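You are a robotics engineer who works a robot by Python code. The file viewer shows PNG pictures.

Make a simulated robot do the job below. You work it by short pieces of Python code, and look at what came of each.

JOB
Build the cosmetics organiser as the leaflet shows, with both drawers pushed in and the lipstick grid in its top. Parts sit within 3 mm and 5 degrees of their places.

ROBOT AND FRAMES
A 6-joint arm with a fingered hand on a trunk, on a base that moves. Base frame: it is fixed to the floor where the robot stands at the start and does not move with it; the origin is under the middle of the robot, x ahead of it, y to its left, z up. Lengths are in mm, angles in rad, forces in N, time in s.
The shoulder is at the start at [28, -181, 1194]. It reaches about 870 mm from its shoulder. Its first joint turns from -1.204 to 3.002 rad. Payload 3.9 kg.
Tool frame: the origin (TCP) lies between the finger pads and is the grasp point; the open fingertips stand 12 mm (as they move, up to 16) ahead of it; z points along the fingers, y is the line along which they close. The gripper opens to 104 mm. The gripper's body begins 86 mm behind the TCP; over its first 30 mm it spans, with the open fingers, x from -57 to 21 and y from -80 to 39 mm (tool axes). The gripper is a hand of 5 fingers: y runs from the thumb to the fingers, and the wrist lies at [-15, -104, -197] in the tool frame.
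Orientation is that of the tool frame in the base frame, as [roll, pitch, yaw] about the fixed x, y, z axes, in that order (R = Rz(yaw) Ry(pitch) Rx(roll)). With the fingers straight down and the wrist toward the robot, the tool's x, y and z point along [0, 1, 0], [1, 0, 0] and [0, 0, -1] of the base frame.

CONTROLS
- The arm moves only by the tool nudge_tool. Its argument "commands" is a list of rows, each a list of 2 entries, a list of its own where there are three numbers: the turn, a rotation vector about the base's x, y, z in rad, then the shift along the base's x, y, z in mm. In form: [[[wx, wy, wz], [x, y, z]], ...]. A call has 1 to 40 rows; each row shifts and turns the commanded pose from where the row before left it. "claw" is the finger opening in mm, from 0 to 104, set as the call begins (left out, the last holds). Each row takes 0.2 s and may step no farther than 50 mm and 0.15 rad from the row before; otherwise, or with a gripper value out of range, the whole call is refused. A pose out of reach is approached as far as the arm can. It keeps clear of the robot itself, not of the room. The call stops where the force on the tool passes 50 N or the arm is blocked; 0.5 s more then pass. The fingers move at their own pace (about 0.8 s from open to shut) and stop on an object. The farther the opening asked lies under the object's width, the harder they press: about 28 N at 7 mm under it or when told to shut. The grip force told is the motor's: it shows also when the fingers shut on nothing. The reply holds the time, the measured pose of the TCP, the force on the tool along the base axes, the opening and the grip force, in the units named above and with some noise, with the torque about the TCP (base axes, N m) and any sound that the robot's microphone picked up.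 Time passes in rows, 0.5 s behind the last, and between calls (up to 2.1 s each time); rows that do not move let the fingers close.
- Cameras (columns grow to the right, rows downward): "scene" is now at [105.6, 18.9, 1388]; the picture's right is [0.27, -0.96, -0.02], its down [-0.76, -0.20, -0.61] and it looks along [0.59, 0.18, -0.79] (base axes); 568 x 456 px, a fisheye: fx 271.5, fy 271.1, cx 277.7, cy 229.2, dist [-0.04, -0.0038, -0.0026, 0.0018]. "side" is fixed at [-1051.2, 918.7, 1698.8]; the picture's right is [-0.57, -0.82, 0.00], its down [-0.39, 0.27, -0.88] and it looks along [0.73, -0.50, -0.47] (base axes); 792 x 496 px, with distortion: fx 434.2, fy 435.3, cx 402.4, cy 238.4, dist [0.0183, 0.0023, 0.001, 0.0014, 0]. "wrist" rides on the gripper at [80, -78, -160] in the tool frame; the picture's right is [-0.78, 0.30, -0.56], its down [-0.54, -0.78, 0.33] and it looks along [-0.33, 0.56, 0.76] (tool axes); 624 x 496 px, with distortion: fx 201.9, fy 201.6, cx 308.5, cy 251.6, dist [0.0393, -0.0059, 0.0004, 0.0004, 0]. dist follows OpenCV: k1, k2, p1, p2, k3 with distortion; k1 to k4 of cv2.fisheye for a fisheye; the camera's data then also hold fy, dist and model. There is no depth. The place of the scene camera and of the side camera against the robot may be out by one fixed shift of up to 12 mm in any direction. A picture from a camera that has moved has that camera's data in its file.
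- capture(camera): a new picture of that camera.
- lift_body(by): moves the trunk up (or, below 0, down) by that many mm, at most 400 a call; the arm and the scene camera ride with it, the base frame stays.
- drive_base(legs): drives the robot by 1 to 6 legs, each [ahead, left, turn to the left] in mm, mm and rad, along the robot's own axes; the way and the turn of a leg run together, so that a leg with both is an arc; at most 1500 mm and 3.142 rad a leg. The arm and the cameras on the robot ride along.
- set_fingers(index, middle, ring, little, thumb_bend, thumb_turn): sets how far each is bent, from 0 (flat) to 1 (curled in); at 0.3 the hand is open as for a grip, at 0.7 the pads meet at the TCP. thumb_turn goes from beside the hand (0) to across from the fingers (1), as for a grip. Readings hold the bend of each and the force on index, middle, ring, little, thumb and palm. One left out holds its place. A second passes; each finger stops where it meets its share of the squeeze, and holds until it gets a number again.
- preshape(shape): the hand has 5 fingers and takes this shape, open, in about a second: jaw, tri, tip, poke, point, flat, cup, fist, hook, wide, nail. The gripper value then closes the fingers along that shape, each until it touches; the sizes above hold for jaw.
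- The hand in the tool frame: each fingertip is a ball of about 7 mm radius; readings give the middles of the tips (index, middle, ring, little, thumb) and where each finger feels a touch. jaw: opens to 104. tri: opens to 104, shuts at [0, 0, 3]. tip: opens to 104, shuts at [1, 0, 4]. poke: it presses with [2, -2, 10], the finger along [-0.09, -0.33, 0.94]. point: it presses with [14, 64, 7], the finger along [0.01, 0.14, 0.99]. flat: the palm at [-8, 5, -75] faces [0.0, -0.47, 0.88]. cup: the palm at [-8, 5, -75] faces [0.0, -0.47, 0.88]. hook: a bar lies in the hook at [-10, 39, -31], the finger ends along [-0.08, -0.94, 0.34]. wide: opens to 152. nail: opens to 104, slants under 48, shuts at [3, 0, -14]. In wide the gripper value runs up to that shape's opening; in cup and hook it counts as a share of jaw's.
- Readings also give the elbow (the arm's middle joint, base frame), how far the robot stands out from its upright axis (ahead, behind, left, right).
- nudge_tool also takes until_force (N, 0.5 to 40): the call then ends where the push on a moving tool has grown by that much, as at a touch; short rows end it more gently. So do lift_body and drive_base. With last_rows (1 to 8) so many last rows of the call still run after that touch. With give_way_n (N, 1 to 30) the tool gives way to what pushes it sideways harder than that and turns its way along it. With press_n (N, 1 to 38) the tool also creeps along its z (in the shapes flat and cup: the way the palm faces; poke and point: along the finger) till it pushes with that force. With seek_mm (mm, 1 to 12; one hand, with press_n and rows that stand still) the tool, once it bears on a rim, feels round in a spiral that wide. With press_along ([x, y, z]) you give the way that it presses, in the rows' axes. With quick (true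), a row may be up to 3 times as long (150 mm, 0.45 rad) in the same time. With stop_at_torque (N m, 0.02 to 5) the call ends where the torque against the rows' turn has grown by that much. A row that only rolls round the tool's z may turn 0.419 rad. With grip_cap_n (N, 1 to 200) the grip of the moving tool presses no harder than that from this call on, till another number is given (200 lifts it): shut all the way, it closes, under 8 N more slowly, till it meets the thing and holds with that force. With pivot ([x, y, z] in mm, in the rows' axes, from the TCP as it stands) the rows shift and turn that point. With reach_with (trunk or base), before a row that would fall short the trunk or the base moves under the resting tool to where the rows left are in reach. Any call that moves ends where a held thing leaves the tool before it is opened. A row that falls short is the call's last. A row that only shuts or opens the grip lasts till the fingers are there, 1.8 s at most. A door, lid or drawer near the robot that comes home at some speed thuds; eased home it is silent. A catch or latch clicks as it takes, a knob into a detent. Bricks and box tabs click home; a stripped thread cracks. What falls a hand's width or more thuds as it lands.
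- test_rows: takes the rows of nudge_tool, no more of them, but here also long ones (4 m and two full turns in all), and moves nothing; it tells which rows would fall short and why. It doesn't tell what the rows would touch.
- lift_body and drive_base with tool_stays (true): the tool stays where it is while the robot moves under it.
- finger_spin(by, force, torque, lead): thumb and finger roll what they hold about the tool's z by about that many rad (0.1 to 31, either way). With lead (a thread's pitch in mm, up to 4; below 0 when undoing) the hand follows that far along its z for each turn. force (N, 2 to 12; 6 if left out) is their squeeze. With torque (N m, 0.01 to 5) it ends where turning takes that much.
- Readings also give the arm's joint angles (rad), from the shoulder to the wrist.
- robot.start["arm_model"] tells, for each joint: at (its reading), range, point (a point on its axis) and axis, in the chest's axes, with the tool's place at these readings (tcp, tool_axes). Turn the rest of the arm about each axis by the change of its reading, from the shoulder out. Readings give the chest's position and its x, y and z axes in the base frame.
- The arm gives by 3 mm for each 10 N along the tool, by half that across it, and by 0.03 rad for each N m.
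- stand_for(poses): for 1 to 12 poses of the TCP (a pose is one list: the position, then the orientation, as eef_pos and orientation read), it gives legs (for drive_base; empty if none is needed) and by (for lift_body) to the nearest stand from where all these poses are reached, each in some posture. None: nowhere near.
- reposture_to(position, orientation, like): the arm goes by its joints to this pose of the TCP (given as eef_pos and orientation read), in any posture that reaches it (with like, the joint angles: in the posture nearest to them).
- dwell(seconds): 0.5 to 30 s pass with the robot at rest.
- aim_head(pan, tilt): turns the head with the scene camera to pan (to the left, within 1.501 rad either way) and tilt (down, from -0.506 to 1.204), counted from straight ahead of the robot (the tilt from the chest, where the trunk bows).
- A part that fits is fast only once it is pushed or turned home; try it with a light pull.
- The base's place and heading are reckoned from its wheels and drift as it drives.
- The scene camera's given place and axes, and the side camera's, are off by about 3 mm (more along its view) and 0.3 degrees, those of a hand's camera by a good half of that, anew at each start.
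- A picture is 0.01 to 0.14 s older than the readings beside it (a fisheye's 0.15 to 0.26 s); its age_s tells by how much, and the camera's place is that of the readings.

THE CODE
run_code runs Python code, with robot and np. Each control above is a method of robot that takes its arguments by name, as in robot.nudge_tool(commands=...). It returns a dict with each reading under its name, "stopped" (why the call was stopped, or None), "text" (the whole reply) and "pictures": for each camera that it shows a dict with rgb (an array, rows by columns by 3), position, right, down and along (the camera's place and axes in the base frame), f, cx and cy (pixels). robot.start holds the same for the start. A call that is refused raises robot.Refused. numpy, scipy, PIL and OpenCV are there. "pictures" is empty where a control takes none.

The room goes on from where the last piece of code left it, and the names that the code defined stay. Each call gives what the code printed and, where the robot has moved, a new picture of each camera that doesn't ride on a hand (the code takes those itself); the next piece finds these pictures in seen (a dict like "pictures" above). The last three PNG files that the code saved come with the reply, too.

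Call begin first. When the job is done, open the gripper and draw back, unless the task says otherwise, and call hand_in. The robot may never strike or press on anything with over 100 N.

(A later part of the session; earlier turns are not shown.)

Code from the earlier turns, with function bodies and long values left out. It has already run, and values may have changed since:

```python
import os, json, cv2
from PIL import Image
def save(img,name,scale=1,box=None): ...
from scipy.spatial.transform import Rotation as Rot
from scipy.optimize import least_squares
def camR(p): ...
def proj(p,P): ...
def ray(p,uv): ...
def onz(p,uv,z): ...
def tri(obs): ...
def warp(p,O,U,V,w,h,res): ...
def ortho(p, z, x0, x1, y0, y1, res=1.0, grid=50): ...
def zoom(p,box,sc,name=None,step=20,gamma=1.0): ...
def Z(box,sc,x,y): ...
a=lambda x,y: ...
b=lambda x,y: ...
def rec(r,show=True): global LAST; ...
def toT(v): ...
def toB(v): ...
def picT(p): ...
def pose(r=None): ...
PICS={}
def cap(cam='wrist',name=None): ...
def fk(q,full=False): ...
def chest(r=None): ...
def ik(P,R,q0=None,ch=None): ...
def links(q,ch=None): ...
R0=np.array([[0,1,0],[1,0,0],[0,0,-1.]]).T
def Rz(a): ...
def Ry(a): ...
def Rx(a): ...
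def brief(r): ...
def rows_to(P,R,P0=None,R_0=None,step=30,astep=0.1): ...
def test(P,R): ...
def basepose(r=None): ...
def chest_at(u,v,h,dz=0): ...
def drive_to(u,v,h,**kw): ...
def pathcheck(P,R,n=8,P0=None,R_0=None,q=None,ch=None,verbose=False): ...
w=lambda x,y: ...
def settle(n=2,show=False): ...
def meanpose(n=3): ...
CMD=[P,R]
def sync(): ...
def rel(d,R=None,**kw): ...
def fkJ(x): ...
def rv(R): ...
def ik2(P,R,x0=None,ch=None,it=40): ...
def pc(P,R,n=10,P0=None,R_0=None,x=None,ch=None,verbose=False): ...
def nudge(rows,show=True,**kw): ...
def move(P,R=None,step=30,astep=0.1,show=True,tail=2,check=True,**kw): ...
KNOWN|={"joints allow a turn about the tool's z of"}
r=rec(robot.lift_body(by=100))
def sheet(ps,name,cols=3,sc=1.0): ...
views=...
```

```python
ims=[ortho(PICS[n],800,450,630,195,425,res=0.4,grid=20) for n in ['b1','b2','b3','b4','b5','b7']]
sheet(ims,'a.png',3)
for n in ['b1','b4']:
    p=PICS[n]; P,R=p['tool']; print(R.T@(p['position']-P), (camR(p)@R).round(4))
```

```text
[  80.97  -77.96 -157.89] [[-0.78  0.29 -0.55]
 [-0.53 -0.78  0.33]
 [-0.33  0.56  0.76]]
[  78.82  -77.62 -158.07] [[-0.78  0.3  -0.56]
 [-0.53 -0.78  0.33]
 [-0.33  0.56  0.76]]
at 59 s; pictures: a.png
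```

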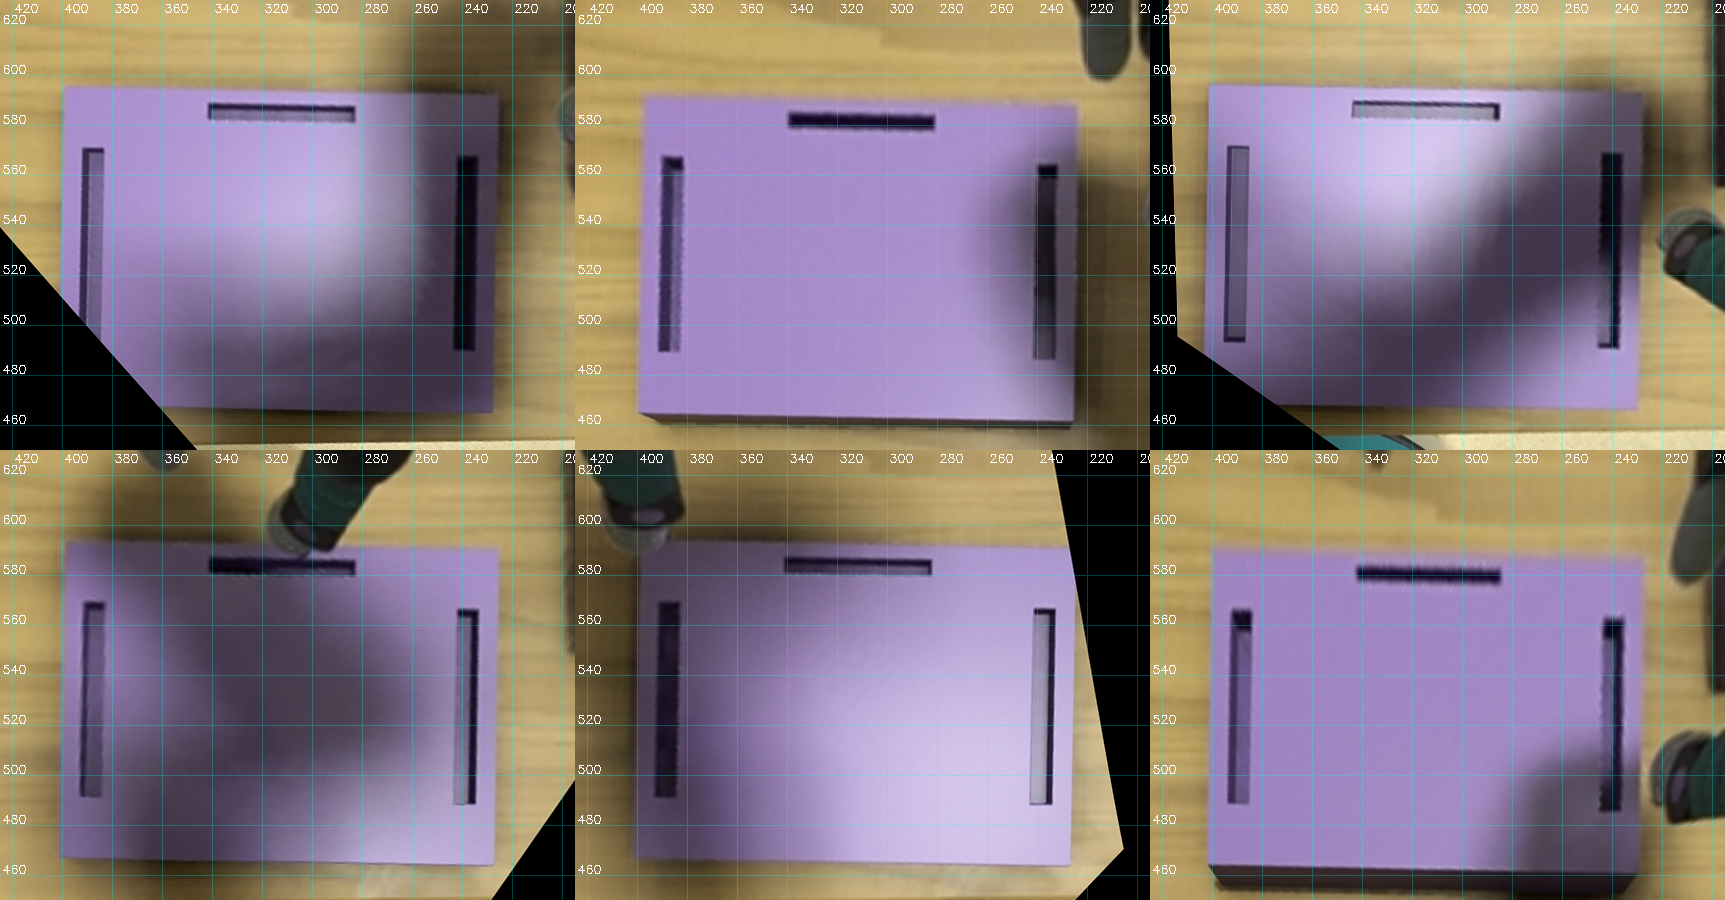

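```python
for n in ['t1','t2','b1','b2','b3','b4','b5','b6','b7']:
    p=PICS[n]; P,R=p['tool']; M=camR(p)@R
    if n=='t1': M0=M
    print(n,R.T@(p['position']-P), np.degrees(rv(M.T@M0)), p['age_s'])
from scipy.ndimage import map_coordinates
HANDPOLY=np.array([(292,262),(300,243),(320,228),(352,212),(382,212),(500,295),(624,320),(624,496),(465,496),(420,420),(418,402),(385,375),(368,335),(345,345),(320,350),(305,335),(282,330),(282,303),(310,303),(318,288),(296,280)])
def handmask(poly=HANDPOLY):
    m=np.zeros((496,624),np.uint8); cv2.fillPoly(m,[poly.astype(np.int32)],1); m[:4]=1; return cv2.dilate(m,np.ones((5,5),np.uint8))
HM=handmask()
def boxedges(lo,hi):
    E=[]
    for ax in range(3):
        o=[i for i in range(3) if i!=ax]
        for a_ in (0,1):
            for b_ in (0,1):
                p=np.array(lo,float); p[o[0]]=(lo,hi)[a_][o[0]]; p[o[1]]=(lo,hi)[b_][o[1]]; q=p.copy(); q[ax]=hi[ax]; E.append((p,q))
    return E
def loop(pts): return [(np.array(pts[i],float),np.array(pts[(i+1)%len(pts)],float)) for i in range(len(pts))]
def rect(x0,x1,y0,y1,z): return loop([(x0,y0,z),(x1,y0,z),(x1,y1,z),(x0,y1,z)])
def occluded(X,c,boxes,eps=0.25):
    d=c-X; d=np.where(np.abs(d)<1e-9,1e-9,d); occ=np.zeros(len(X),bool)
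    for lo,hi in boxes:
        t0=(np.array(lo)+eps-X)/d; t1=(np.array(hi)-eps-X)/d
        tn=np.minimum(t0,t1).max(1); tf=np.maximum(t0,t1).min(1)
        occ|=(tn<tf)&(tf>0)&(tn<1)
    return occ
def T6(x): return np.array(x[:3],float),Rot.from_euler('xyz',x[3:6],degrees=True).as_matrix()
def to6(P,R): return np.r_[P,Rot.from_matrix(R).as_euler('xyz',degrees=True)]
def samples(E,sp=3.0,end=1.5):
    ei=[];tt=[]
    for i,(p,q) in enumerate(E):
        L=np.linalg.norm(q-p)
        if L<2*end+0.5: continue
        for t in np.linspace(end/L,1-end/L,max(1,int(L/sp))): ei.append(i); tt.append(t)
    return np.array(ei),np.array(tt)
def spts(E,ei,tt):
    A=np.array(E); return A[ei,0]+(A[ei,1]-A[ei,0])*tt[:,None],(A[ei,1]-A[ei,0])/np.linalg.norm(A[ei,1]-A[ei,0],axis=1)[:,None]
def search(p,X,D,rng,mask=None,thr=4.0):
    if 'f32' not in p: p['f32']=cv2.GaussianBlur(p['rgb'].astype(np.float32),(0,0),0.5)
    uv=proj(p,X); t=proj(p,X+D*0.5)-uv; tl=np.linalg.norm(t,axis=1); t/=np.maximum(tl,1e-9)[:,None]; n=np.c_[-t[:,1],t[:,0]]
    H,Wd=p['rgb'].shape[:2]
    ok=(uv[:,0]>3)&(uv[:,0]<Wd-4)&(uv[:,1]>3)&(uv[:,1]<H-4)&((X-p['position'])@p['along']>20)&(tl>0.06)
    if mask is not None: ok&=mask[np.clip(uv[:,1].round().astype(int),0,H-1),np.clip(uv[:,0].round().astype(int),0,Wd-1)]==0
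    ss=np.arange(-rng-1,rng+1.01,0.25); prof=0
    for k in (-1,0,1):
        G=(uv[:,None,:]+k*t[:,None,:]+ss[None,:,None]*n[:,None,:]).astype(np.float32)
        prof=prof+cv2.remap(p['f32'],G[...,0],G[...,1],cv2.INTER_CUBIC,borderMode=cv2.BORDER_REPLICATE)/3
    g=np.linalg.norm(prof[:,4:]-prof[:,:-4],axis=2); sg=ss[2:-2]
    pk=np.zeros_like(g,bool); pk[:,1:-1]=(g[:,1:-1]>=g[:,:-2])&(g[:,1:-1]>g[:,2:])
    sc=np.where(pk,np.sqrt(g)*np.exp(-0.5*(sg/(0.6*rng))**2),0); sc[g<thr]=0
    j=np.clip(sc.argmax(1),1,g.shape[1]-2); i=np.arange(len(j)); ok&=sc.max(1)>0
    den=g[i,j-1]-2*g[i,j]+g[i,j+1]; off=sg[j]+0.25*np.clip(0.5*(g[i,j-1]-g[i,j+1])/np.where(np.abs(den)<1e-6,-1e-6,den),-1,1)
    return ok,uv+off[:,None]*n,n,np.minimum(g[i,j]/20,1)**0.5
def fit(scene,x0,free,nv,rngs=(5,3,2,1.5),prior=None,verbose=True,sp=3.0):
    # scene(x,k)-> (pic, [(edges,boxes,P,R),...]) ; first items with edges are fitted, all boxes occlude
    x=np.array(x0,float); free=np.array(free)
    for rng in rngs:
        obs=[]
        for k in range(nv):
            p,parts=scene(x,k)
            for j,(E,Bx,P,R) in enumerate(parts):
                if not len(E): continue
                ei,tt=samples(E,sp); X,D=spts(E,ei,tt); X=X@R.T+P; D=D@R.T
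                ok,tg,n,wt=search(p,X,D,rng,p.get('mask',HM if p['rgb'].shape[1]==624 else None))
                for (_,B2,P2,R2) in parts: ok&=~occluded((X-P2)@R2,R2.T@(p['position']-P2),B2)
                obs.append((k,j,ei[ok],tt[ok],tg[ok],n[ok],wt[ok]))
        def res(z,split=False):
            y=x.copy(); y[free]=z; out=[]; sc={k:scene(y,k) for k in range(nv)}
            for k,j,ei,tt,tg,n,wt in obs:
                if not len(ei): out.append(np.zeros(0)); continue
                p,parts=sc[k]; E,Bx,P,R=parts[j]; X,_=spts(E,ei,tt)
                out.append(((proj(p,X@R.T+P)-tg)*n).sum(1)*wt)
            if split: return out
            if prior is not None: out.append(prior(y))
            return np.concatenate(out)
        o=least_squares(res,x[free],loss='cauchy',f_scale=max(0.25,rng/5),x_scale=1.0,diff_step=None,max_nfev=12)
        x[free]=o.x
    rs=res(o.x,True); al=np.concatenate(rs)
    try: sd=np.sqrt(np.diag(np.linalg.inv(o.jac.T@o.jac)))*0.6
    except Exception: sd=None
    if verbose: print('n',len(al),'med',np.round(np.median(np.abs(al)),2),'per',[(len(r_),float(np.round(np.median(np.abs(r_)),2))) for r_ in rs if len(r_)][:14])
    global FSD; FSD=sd
    return x
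def draw(p,parts,box=None,sc=3,gamma=1.0,pad=25,hid=False):
    pts=[]
    for j,(E,Bx,P,R) in enumerate(parts):
        if not len(E): continue
        ei,tt=samples(E,1.5,0.01); X,D=spts(E,ei,tt); X=X@R.T+P; ok=(X-p['position'])@p['along']>10
        if not hid:
            for (_,B2,P2,R2) in parts: ok&=~occluded((X-P2)@R2,R2.T@(p['position']-P2),B2)
        pts.append((j,proj(p,X[ok])))
    H,Wd=p['rgb'].shape[:2]
    if box is None:
        al=np.vstack([u for _,u in pts]); lo=np.maximum(al.min(0)-pad,0); hi=np.minimum(al.max(0)+pad,[Wd,H]); box=(int(lo[0]),int(lo[1]),int(hi[0]),int(hi[1]))
    im=zoom(p,box,sc,gamma=gamma); cols=[(255,255,0),(0,255,255),(255,60,60),(60,255,60),(255,255,255)]
    for j,u in pts:
        for q in (u-box[:2]+0.5)*sc:
            if 0<=q[0]<im.shape[1]-1 and 0<=q[1]<im.shape[0]-1: im[int(q[1]),int(q[0])]=cols[j%5]; im[int(q[1]),int(q[0])+1]=cols[j%5]
    return im
def tile(ims,name,cols=2):
    h=max(i.shape[0] for i in ims); w_=max(i.shape[1] for i in ims)
    sheet([np.pad(i,((0,h-i.shape[0]),(0,w_-i.shape[1]),(0,0))) for i in ims],name,cols)
def m_base(d):
    D,Wd,t,sv,sw,sl,su,bu,bw,bl=d
    E=rect(-D/2,D/2,-Wd/2,Wd/2,0)
    for sg in(-1,1): E+=rect(su-sl/2,su+sl/2,sg*sv-sw/2,sg*sv+sw/2,0)
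    E+=rect(bu-bw/2,bu+bw/2,-bl/2,bl/2,0)+rect(-D/2,D/2,-Wd/2,Wd/2,-t)
    return E,[((-D/2,-Wd/2,-t),(D/2,Wd/2,0))]
def adj(p,dx):
    q=dict(p); Rc=camR(p); q['position']=p['position']+Rc.T@np.array(dx[:3]); Rn=Rot.from_rotvec(np.radians(dx[3:6])).as_matrix()@Rc
    q['right'],q['down'],q['along']=Rn; return q
VB=['b1','b2','b3','b4','b5','b6','b7']
for n in VB: PICS[n]['f32']=cv2.GaussianBlur(PICS[n]['rgb'].astype(np.float32),(0,0),0.5)
def sc1(x,k): return adj(PICS[VB[k]],x[16:22]),[(*m_base(x[6:16]),*T6(x))]
x0=np.r_[529,314,797,0,0,-1, 129,175,9,75,8.5,78,0,56,6.5,59, np.zeros(6)]
x=fit(sc1,x0,[0,1,2,5],7,rngs=(6,4))
x=fit(sc1,x,range(22),7); print(x[:6],x[6:16],x[16:]); print(FSD); XB=x
tile([draw(*sc1(x,k),sc=2.5) for k in range(6)],'a.png',3)
```

```text
t1 [  80.48  -77.95 -157.44] [0. 0. 0.] 0.103
t2 [  81.96  -76.96 -159.42] [0.07 0.04 0.17] 0.108
b1 [  80.97  -77.96 -157.89] [-0.05  0.18  0.12] 0.081
b2 [  80.62  -77.3  -159.81] [0.07 0.1  0.02] 0.088
b3 [  80.95  -78.03 -158.86] [ 0.03 -0.14 -0.12] 0.098
b4 [  78.82  -77.62 -158.07] [-0.01  0.07 -0.04] 0.111
b5 [  81.59  -76.7  -158.85] [-0.14  0.11 -0.03] 0.087
b6 [  80.8   -76.88 -160.02] [0.13 0.04 0.  ] 0.099
b7 [  81.08  -77.95 -159.79] [-0.07 -0.04 -0.  ] 0.091
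n 2475 med 0.59 per [(320, 0.76), (414, 1.39), (306, 0.69), (382, 0.35), (337, 0.31), (316, 0.57), (400, 0.54)]
n 2715 med 0.2 per [(329, 0.18), (470, 0.22), (347, 0.16), (396, 0.17), (396, 1.06), (386, 0.13), (391, 0.32)]
[531.9  314.21 798.66   0.07   0.36  -0.99] [131.35 179.99   2.28  77.4    9.16  81.18  -0.17  56.53   6.86  60.98] [ 3.8  -5.08 -3.74  0.36  0.07  0.27]
[0.08 0.06 0.25 0.1  0.1  0.06 0.14 0.15 0.38 0.06 0.06 0.29 0.15 0.11 0.18 0.31 0.44 0.3  0.25 0.05 0.07 0.07]
at 59 s; pictures: none, as the robot has not moved
```

```python
xi=np.r_[529,314,797,0,0,-1, 129,175,9,75,8.5,78,0,56,6.5,59, np.zeros(6)]
VW={}
for n in VB:
    f=lambda x,k:(adj(PICS[n],x[16:22]),[(m_base(x[6:16])[0][:16],m_base(x[6:16])[1],*T6(x))])
    y=fit(f,xi,[16,17,18],1,rngs=(7,5),verbose=False); y=fit(f,y,range(16,22),1,rngs=(4,2,1.5)); VW[n]=y[16:22]; print(n,y[16:22])
# shared dims, per-view poses
def sc2(x,k): return adj(PICS[VB[k]],x[16+6*k:22+6*k]),[(m_base(x[6:16])[0][:16],m_base(x[6:16])[1],*T6(x))]
x=np.r_[xi[:16],np.concatenate([VW[n] for n in VB])]
x=fit(sc2,x,[6]+list(range(9,16+42)),7,rngs=(2,1.5)); print(x[:16]); XB2=x
tile([draw(*sc2(x,k),sc=2) for k in range(6)],'a.png',3)
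print(os.path.getsize('a.png'))
```

```text
n 312 med 0.23 per [(312, 0.23)]
b1 [-5.75  0.89 -2.53 -0.09 -1.19  0.23]
n 356 med 0.14 per [(356, 0.14)]
b2 [-5.79 -1.6  -0.27 -0.1  -1.    0.36]
n 335 med 0.22 per [(335, 0.22)]
b3 [ 3.42 -0.76  4.15  0.58  0.77  0.25]
n 325 med 0.28 per [(325, 0.28)]
b4 [-8.93 -1.13 -1.46  0.03 -1.67  0.6 ]
n 330 med 0.25 per [(330, 0.25)]
b5 [-7.5  -1.48 -0.44 -0.07 -1.19  1.02]
n 316 med 0.2 per [(316, 0.2)]
b6 [-12.69   6.75  -2.35  -1.06  -2.22   0.29]
n 342 med 0.11 per [(342, 0.11)]
b7 [-2.81  1.53  0.84 -0.31 -0.56  0.1 ]
n 2315 med 0.11 per [(318, 0.12), (354, 0.09), (333, 0.12), (324, 0.11), (331, 0.13), (314, 0.08), (341, 0.12)]
[529.   314.   797.     0.     0.    -1.   127.9  175.     9.    75.27   8.93  78.73  -0.04  54.97   6.51  59.31]
1586389
at 59 s; pictures: a.png
```

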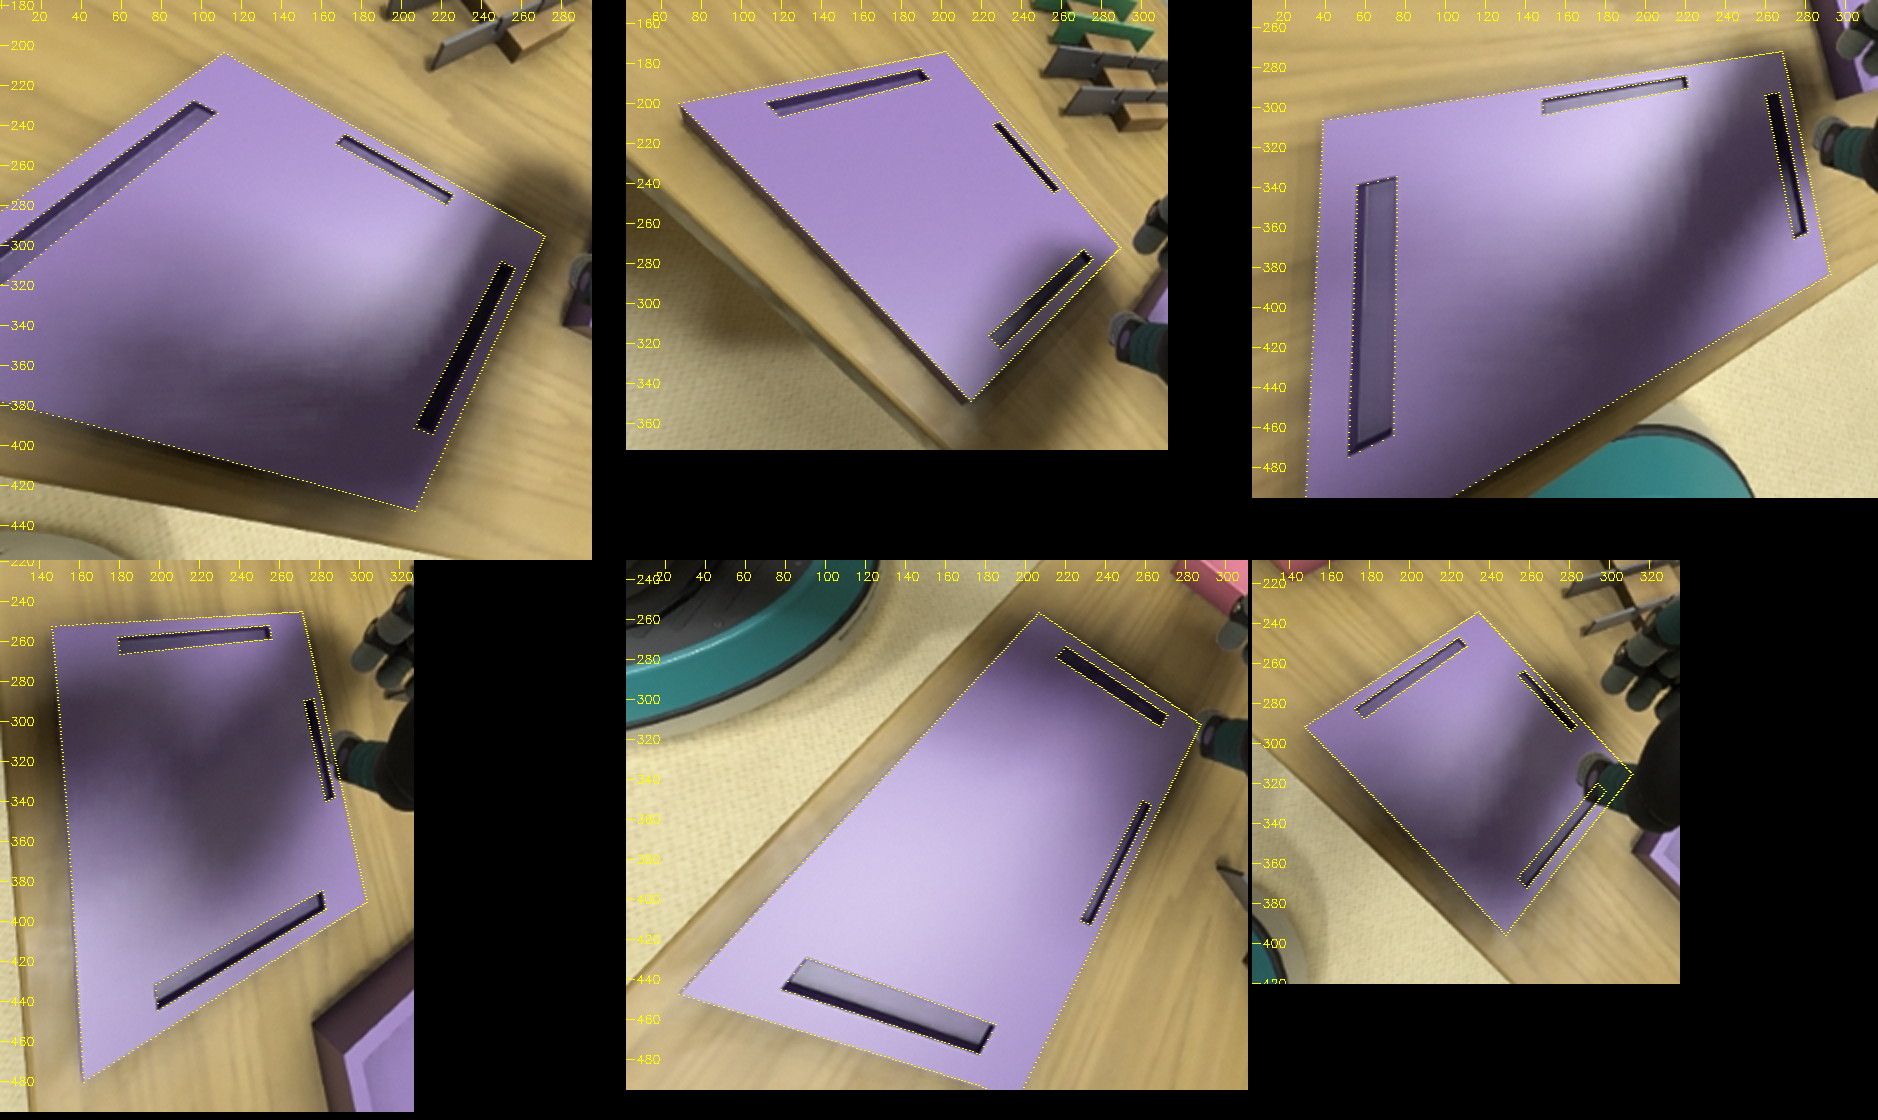

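```python
print(XB2[16:].reshape(-1,6))
Pb,Rb=T6(XB2)
REL=[]  # plate pose in camera frame
for k,n in enumerate(VB):
    q=sc2(XB2,k)[0]; Rc=camR(q); REL.append((Rc@(Pb-q['position']),Rc@Rb))
def camfrom(p,hyp,z):
    if hyp=='cam': q=adj(p,z); return q['position'],camR(q)
    P,R=p['tool']; Rc=Rot.from_rotvec(np.radians(z[3:6])).as_matrix()@M0@R.T
    return P+R@(np.array([80.8,-77.5,-159])+z[:3]),Rc
for hyp in ('cam','tool'):
    def res(z):
        out=[]
        for k,n in enumerate(VB):
            c,Rc=camfrom(PICS[n],hyp,z[7:13]); t,Rr=REL[k]
            out+=list(c+Rc.T@t*z[6]-z[:3])+list(2.0*np.degrees(rv(Rc.T@Rr@T6(z)[1].T)))
        return np.r_[out,z[7:10]/3,z[10:13]/0.4]
    o=least_squares(res,np.r_[XB2[:6],1,np.zeros(6)])
    print(hyp,o.x[:6],round(o.x[6],4),o.x[7:],np.sqrt(np.mean(o.fun**2))); print(o.fun[:-6].reshape(-1,6)/[1,1,1,2,2,2])
```

```text
[[-1.31  0.9   0.98  0.04  0.14  0.2 ]
 [-2.68 -1.69  1.8   0.01 -0.22  0.18]
 [ 0.38  3.29  0.97 -0.25 -0.21 -0.1 ]
 [-3.28 -1.34  0.62  0.2  -0.39  0.28]
 [-3.17 -1.92  1.85  0.24 -0.33  0.47]
 [-3.47  1.41  2.21  0.01 -0.44  0.2 ]
 [-1.04 -0.34  1.32  0.06 -0.18  0.24]]
cam [531.07 313.72 795.78   0.05   0.26  -1.  ] 1.0195 [ 0.92 -1.61 -0.54  0.14 -0.07  0.19] 0.31525037830542973
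[[ 0.23 -0.17 -0.06 -0.25 -0.29 -0.13]
 [-0.58 -0.74  0.24 -0.04 -0.05  0.  ]
 [-0.19  0.52 -0.14  0.12  0.21  0.05]
 [ 0.52 -0.42 -0.32  0.08  0.05  0.07]
 [-0.39  0.17 -0.16 -0.06  0.13 -0.07]
 [-0.07  0.41  0.1   0.1   0.11  0.07]
 [ 0.47  0.23  0.36  0.05 -0.15  0.  ]]
tool [531.75 313.35 796.06   0.06   0.07  -1.09] 1.0194 [ 0.03  0.96 -1.53  0.04 -0.18  0.07] 0.44015331689738774
[[ 0.28 -0.97  0.89 -0.43 -0.24  0.  ]
 [-0.45 -0.75 -0.23 -0.05 -0.13  0.02]
 [-0.04  0.36 -0.25  0.09  0.15 -0.06]
 [-0.91  1.14  0.6   0.15  0.08  0.05]
 [ 0.57 -0.33 -0.1  -0.03  0.22 -0.09]
 [-0.04  0.5  -0.8   0.14  0.    0.04]
 [ 0.58  0.06 -0.12  0.11 -0.08  0.04]]
at 59 s; pictures: none, as the robot has not moved
```

```python
DX=np.array([0.92,-1.61,-0.54,0.14,-0.07,0.19])
RAW={}
def calib(q):
    q['f32']=cv2.GaussianBlur(q['rgb'].astype(np.float32),(0,0),0.5)
    return adj(q,DX)
for n in list(PICS):
    if PICS[n]['rgb'].shape[1]==624: RAW[n]=PICS[n]; PICS[n]=calib(PICS[n])
# camera mount in the tool frame, mean over views
_n=['t1','t2']+VB
MP=np.mean([PICS[n]['tool'][1].T@(PICS[n]['position']-PICS[n]['tool'][0]) for n in _n],0)
MR=Rot.from_matrix([camR(PICS[n])@PICS[n]['tool'][1] for n in _n]).mean().as_matrix()
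print(MP,MR)
def toolof(p):
    R=camR(p).T@MR; return p['position']-R@MP,R
def cap(cam='wrist',name=None):
    q=picT(robot.capture(camera=cam)['pictures'][cam])
    q['tool']=pose(); q['tips']=np.array(LAST['fingertips']); q['base']=LAST['robot x, y, heading']
    if cam=='wrist':
        if name: RAW[name]=q
        q=calib(q)
    if name: PICS[name]=q
    return q
DB=XB2[6:16]*1.0195; DB[6]=0; DB[2]=9; print(DB)
print([cap()['position'].round(2) for i in range(3)])
ims=[ortho(PICS[n],817,540,770,20,200,res=0.3,grid=20) for n in ['t1','t2','b3']]
sheet(ims,'a.png',3)
tile([zoom(PICS['t1'],(55,180,290,380),4),zoom(PICS['t2'],(130,230,320,460),4)],'b.png')
```

```text
[  81.13  -76.26 -160.37] [[-0.77  0.3  -0.56]
 [-0.54 -0.78  0.33]
 [-0.34  0.55  0.76]]
[130.39 178.41   9.    76.74   9.1   80.26   0.    56.05   6.63  60.47]
[array([343.26, 321.96, 973.24]), array([343.26, 321.96, 973.24]), array([343.26, 321.96, 973.24])]
at 59 s; pictures: a.png, b.png
```

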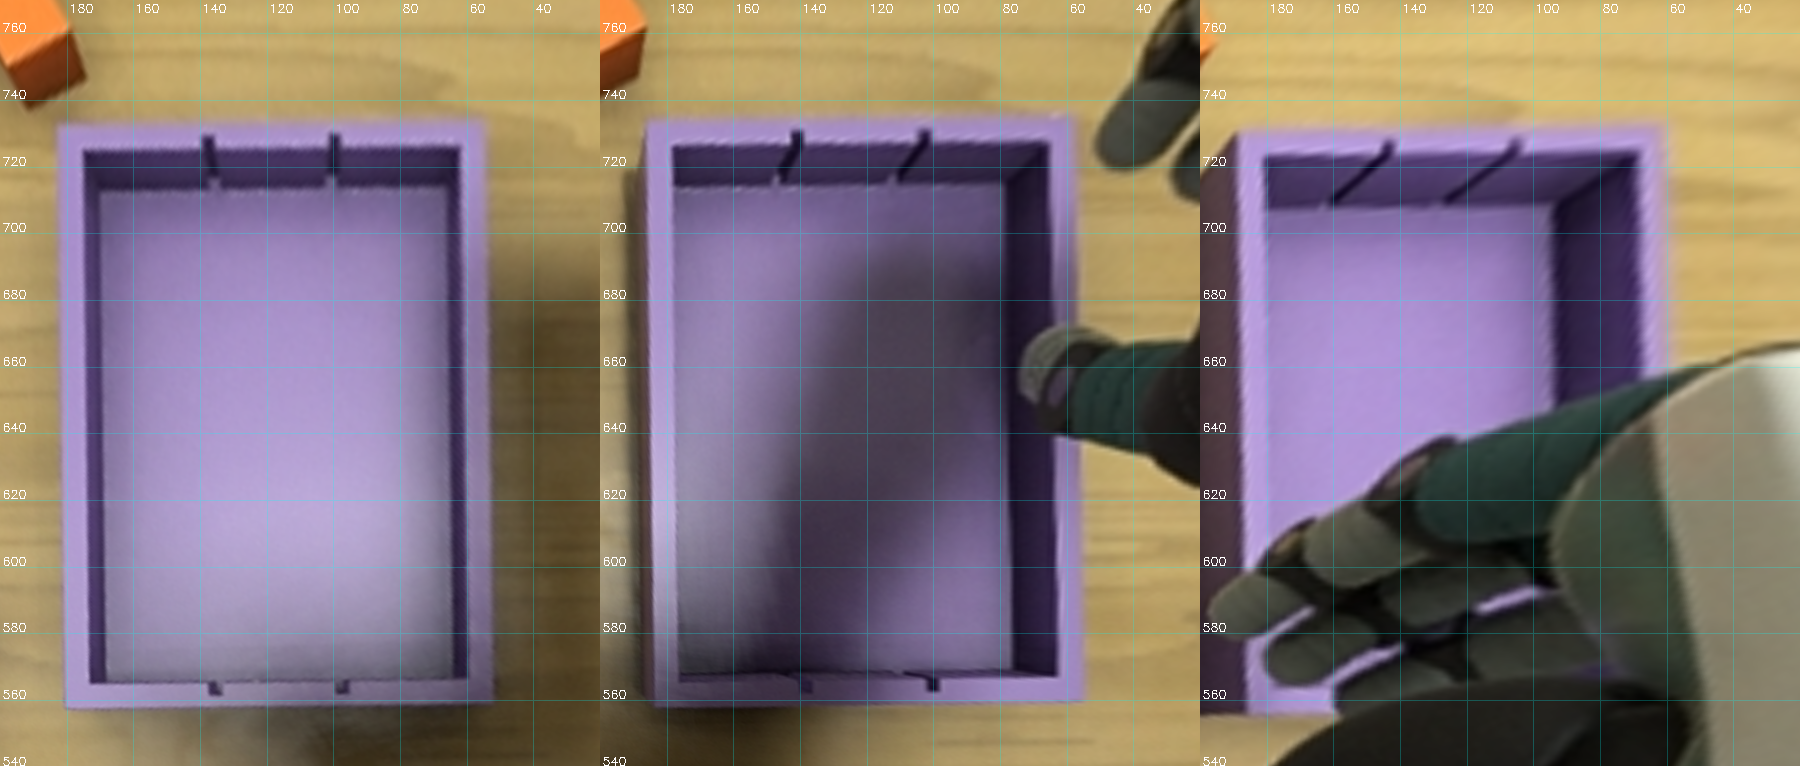

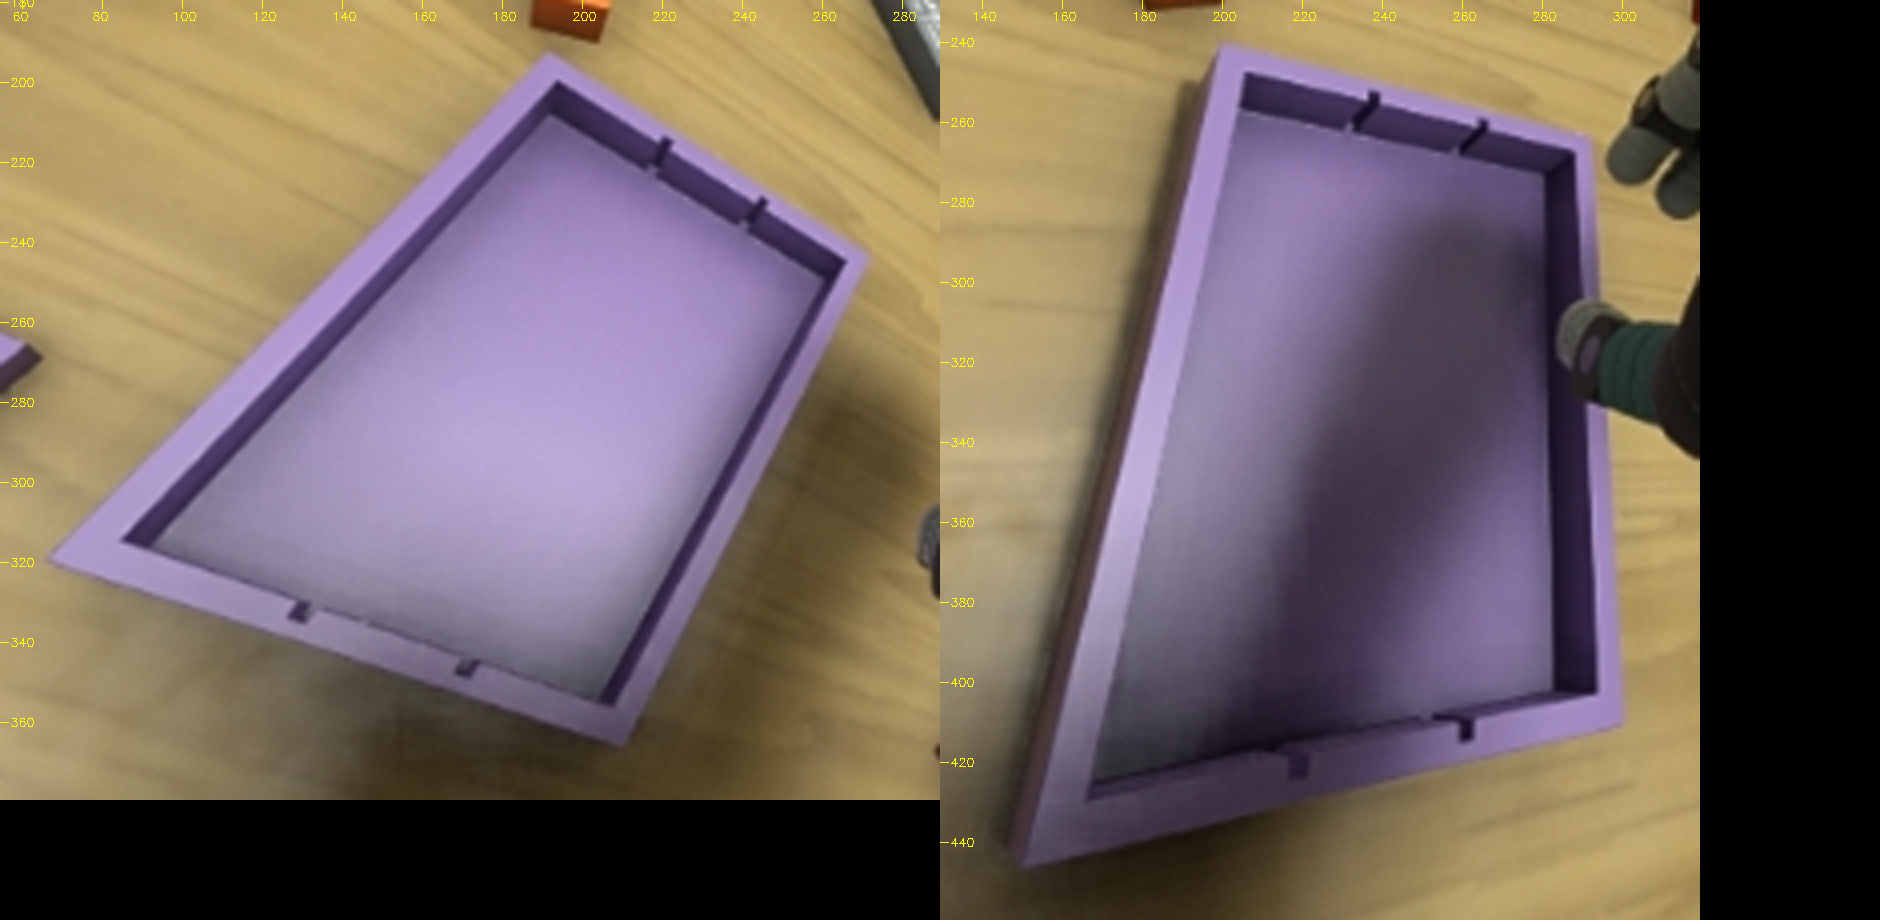

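```python
def m_tray(d,slots=False):
    D,Wd,H,wl,dep,gu,gw,gd=d   # origin: middle of the rim's top; x across the short way
    a_=D/2-wl; b_=Wd/2-wl
    E=boxedges((-D/2,-Wd/2,-H),(D/2,Wd/2,0))
    for sg in(-1,1):
        E+=[(np.array([sg*a_,-b_,0.]),np.array([sg*a_,b_,0.]))]
        pts=[(-a_,b_),(-gu-gw/2,b_),(-gu-gw/2,b_+gd),(-gu+gw/2,b_+gd),(-gu+gw/2,b_),(gu-gw/2,b_),(gu-gw/2,b_+gd),(gu+gw/2,b_+gd),(gu+gw/2,b_),(a_,b_)]
        E+=loop([(x_,sg*y_,0) for x_,y_ in pts])[:-1]
    E+=rect(-a_,a_,-b_,b_,-dep)
    Bx=[((-D/2,-Wd/2,-H),(D/2,Wd/2,-dep)),((-D/2,-Wd/2,-H),(-a_,Wd/2,0)),((a_,-Wd/2,-H),(D/2,Wd/2,0)),((-D/2,-Wd/2,-H),(D/2,-b_-gd,0)),((-D/2,b_+gd,-H),(D/2,Wd/2,0))]
    for x0_,x1_ in ((-D/2,-gu-gw/2),(-gu+gw/2,gu-gw/2),(gu+gw/2,D/2)):
        Bx+=[((x0_,b_,-H),(x1_,Wd/2,0)),((x0_,-Wd/2,-H),(x1_,-b_,0))]
    return E,Bx
VT=['t1','t2','b3','b4']
f=lambda x,k:(PICS[VT[k]],[(*m_tray(x[6:14]),*T6(x))])
x=np.r_[646,118,815,0,0,90.5,130.4,178.4,29,8,21,19,4,4]
x=fit(f,x,[0,1,2,5],4,rngs=(5,3)); x=fit(f,x,[0,1,2,5,6,7,8,9,10,11,12,13],4,rngs=(3,2,1.5)); print(x); XT=x; DT=x[6:14]
tile([draw(*f(x,k),sc=2.5) for k in range(4)],'a.png',2)
f=lambda x,k:(PICS[['b2','b7','b6'][k]],[(*m_base(x[6:16]),*T6(x))])
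x=fit(f,np.r_[531,313.7,795.8,0,0,-1,DB],[0,1,2,5,8],3); print(x); DB[2]=x[8]
```

```text
n 1774 med 0.43 per [(584, 0.35), (544, 0.91), (322, 0.31), (324, 0.45)]
n 1742 med 0.28 per [(584, 0.15), (512, 0.51), (324, 0.36), (322, 0.26)]
[647.52 117.81 812.14   0.     0.    90.86 130.5  179.07  29.7    7.66  24.08  19.29   4.4    3.89]
n 1150 med 0.22 per [(422, 0.67), (405, 0.17), (323, 0.14)]
[530.66 313.96 796.17   0.     0.    -1.06 130.39 178.41  12.04  76.74   9.1   80.26   0.    56.05   6.63  60.47]
at 59 s; pictures: a.png
```

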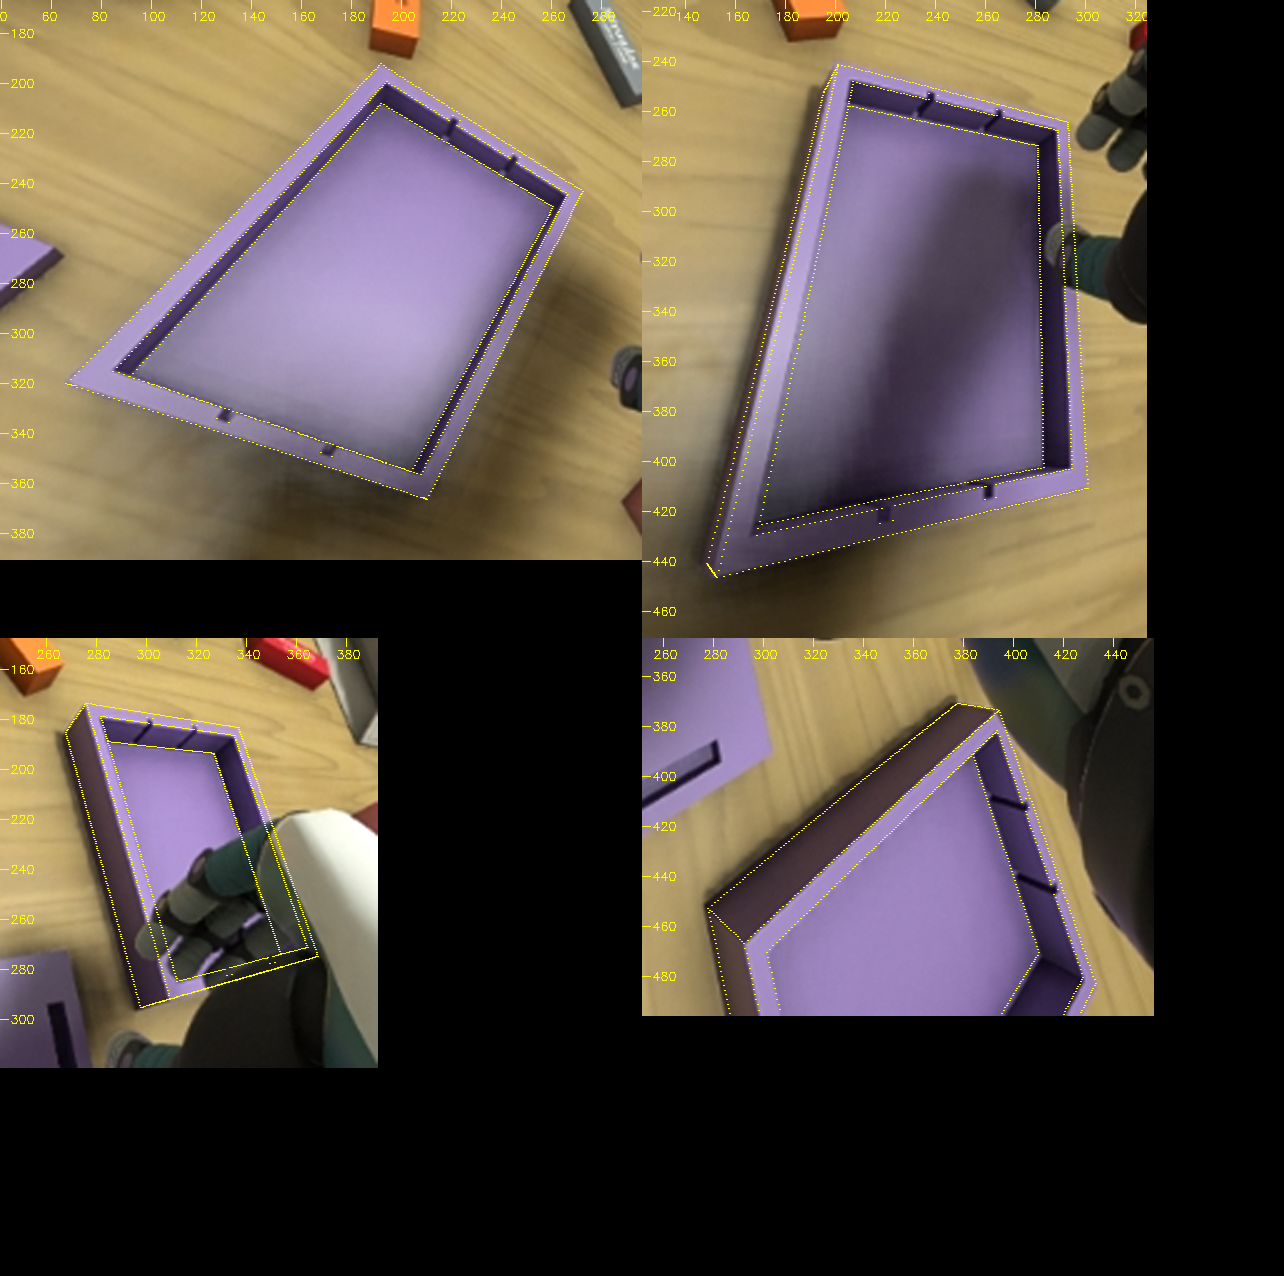

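```python
move([520,200,1020],Rz(20)@R0)
STA=(-60,400,20)
drive_to(20,-230,20)
rec(robot.aim_head(pan=-0.45,tilt=0.95),False)
sync(); print(CMD)
W=cap(name='r0'); save(W['rgb'],'b.png',2.5)
```

```text
t 61.0 P [ 516.9  201.5 1021.6] rpy [-0.1  0.3 20. ] F [ 0.  -0.3  0.6] M [ 0.    0.01 -0.05] gap 29.8 gf 0.1 q [ 0.25  0.74  2.02  0.67 -1.51  0.29] stop None
t 65.8 P [ 593.3 -417.4 1019.4] rpy [-0.1  0.2 20.4] F [-0.5  0.3  0.1] M [-0.02 -0.   -0.01] gap 29.8 gf 0.0 q [ 0.25  0.73  2.02  0.66 -1.52  0.29] stop None
base [  15.1 -222.2   20.1]
[array([ 592.95, -415.44, 1020.3 ]), array([[-0.35,  0.94, -0.  ],
       [ 0.94,  0.35, -0.  ],
       [-0.  , -0.  , -1.  ]])]
at 68 s; pictures: scene, side, b.png
```

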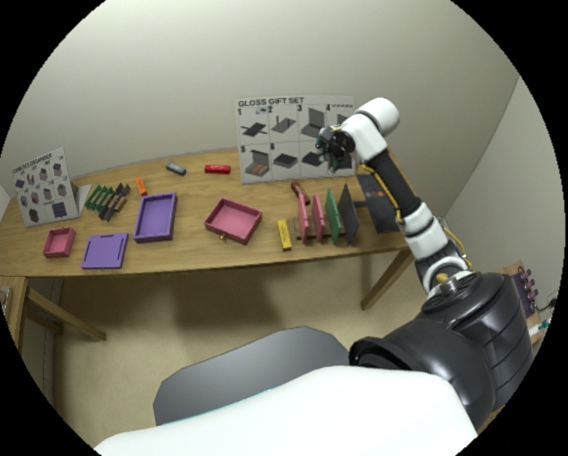

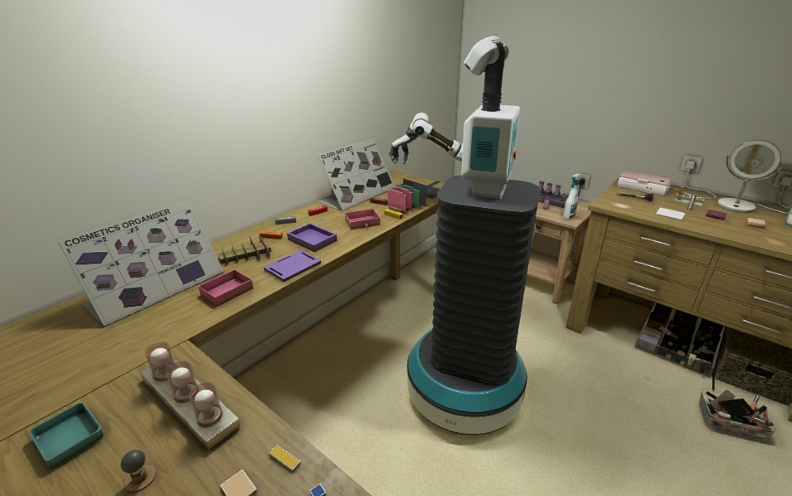

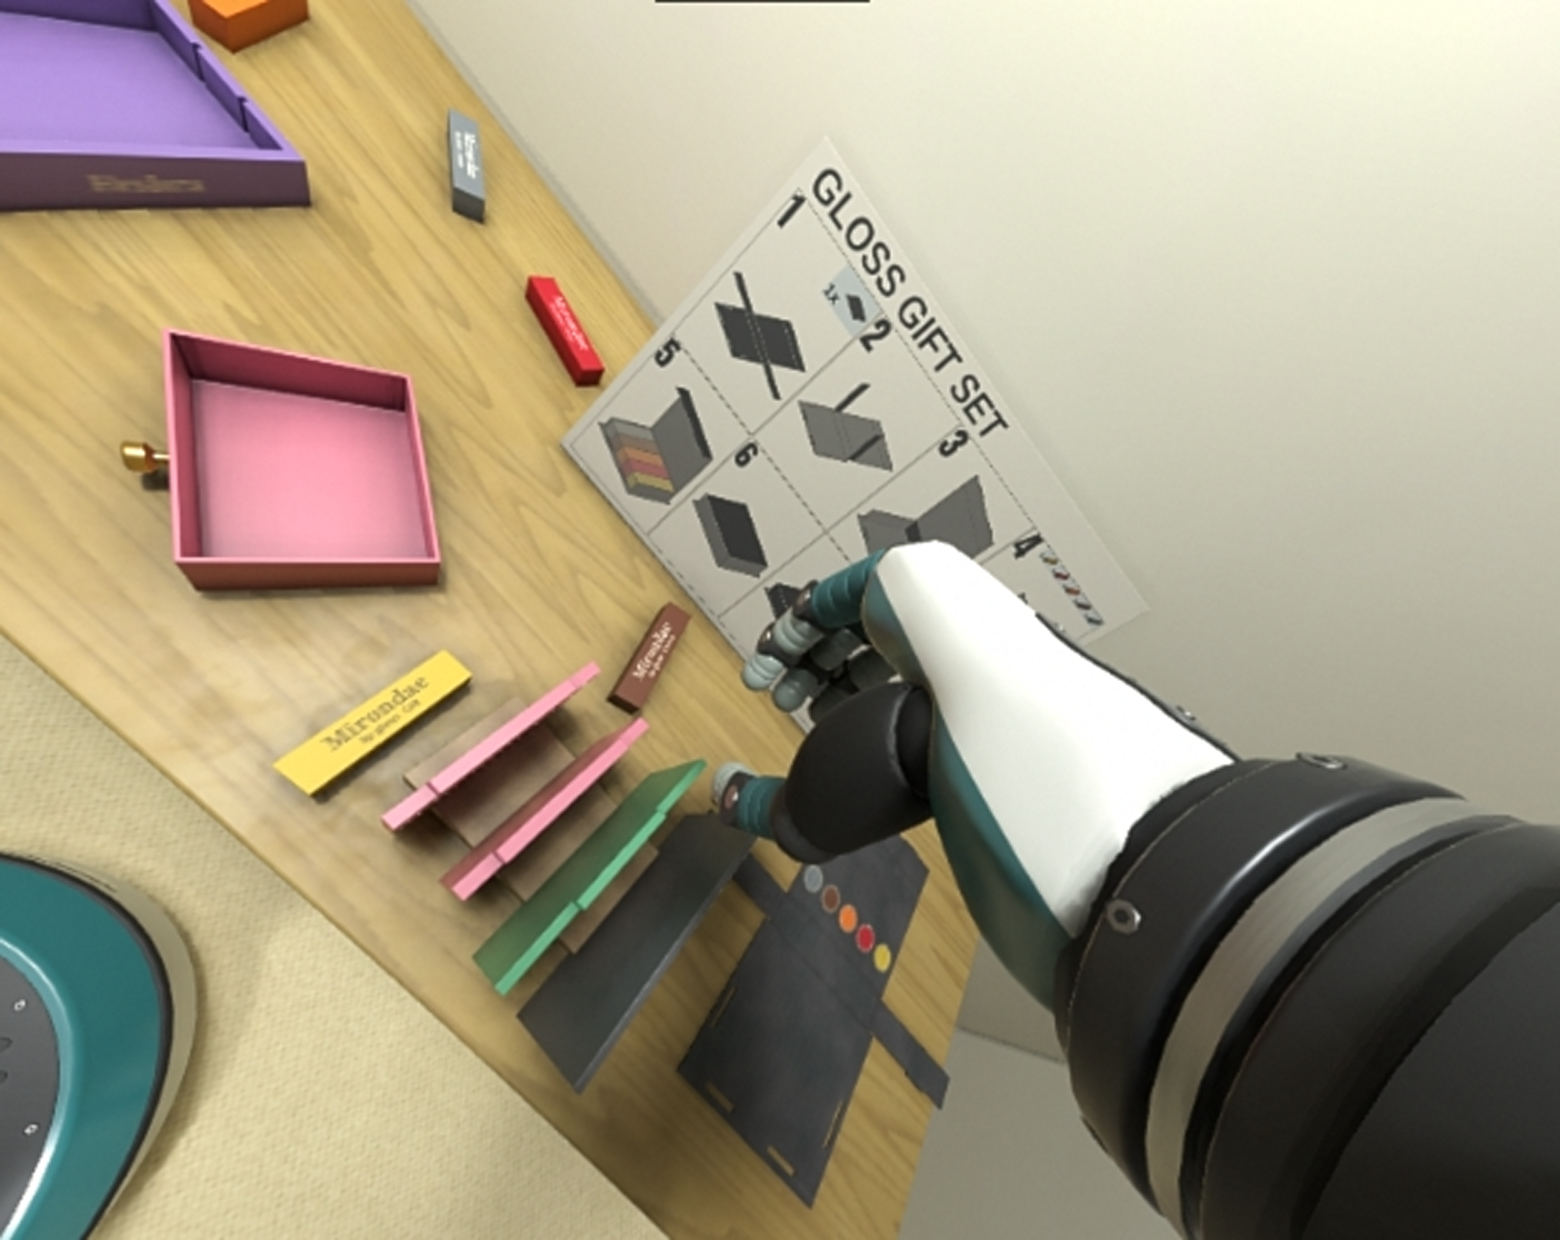

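```python
def views(vs,tail=4):
    for n,P,yaw,pit,rol in vs:
        R=Rz(yaw)@Ry(pit)@Rx(rol)@R0
        o=pc(P,R)
        if o['err']>1 or o['mar']<0.03: print('skip',n,o); continue
        move(P,R,tail=tail,show=False); cap(name=n); print(n,LAST['stopped'],LAST['extra'],o['sv'],o['ez'])
vs=[('r1',[590,-480,960],10,0,0),('r2',[560,-520,950],45,-10,0),('r3',[560,-470,960],80,-10,0),('r4',[480,-520,930],20,-30,0),('r5',[500,-430,940],-10,-20,0),('r6',[560,-400,960],-40,-10,0)]
views(vs)
sheet([PICS[v[0]] for v in vs if v[0] in PICS],'a.png')
```

```text
r1 None [] 61.65 1069.49
skip r2 {'err': 40.17, 'mar': 0.0, 'sv': 0.86, 'ez': 1116.91, 'x': array([-0.64,  1.84,  1.62,  2.86, -0.31, -1.4 ]), 'elbow': array([ 270., -661., 1348.])}
r3 None [] 36.92 1119.19
skip r4 {'err': 396.04, 'mar': 0.0, 'sv': 0.44, 'ez': 1185.72, 'x': array([-0.92,  1.75,  1.29,  2.86, -0.59, -2.5 ]), 'elbow': array([ 241., -684., 1294.])}
skip r5 {'err': 449.15, 'mar': 0.0, 'sv': 2.92, 'ez': 1185.18, 'x': array([-1.13,  2.57,  2.31,  2.86,  1.39, -0.07]), 'elbow': array([ 399., -466., 1384.])}
r6 None [] 0.91 976.02
at 78 s; pictures: scene, side, a.png
```

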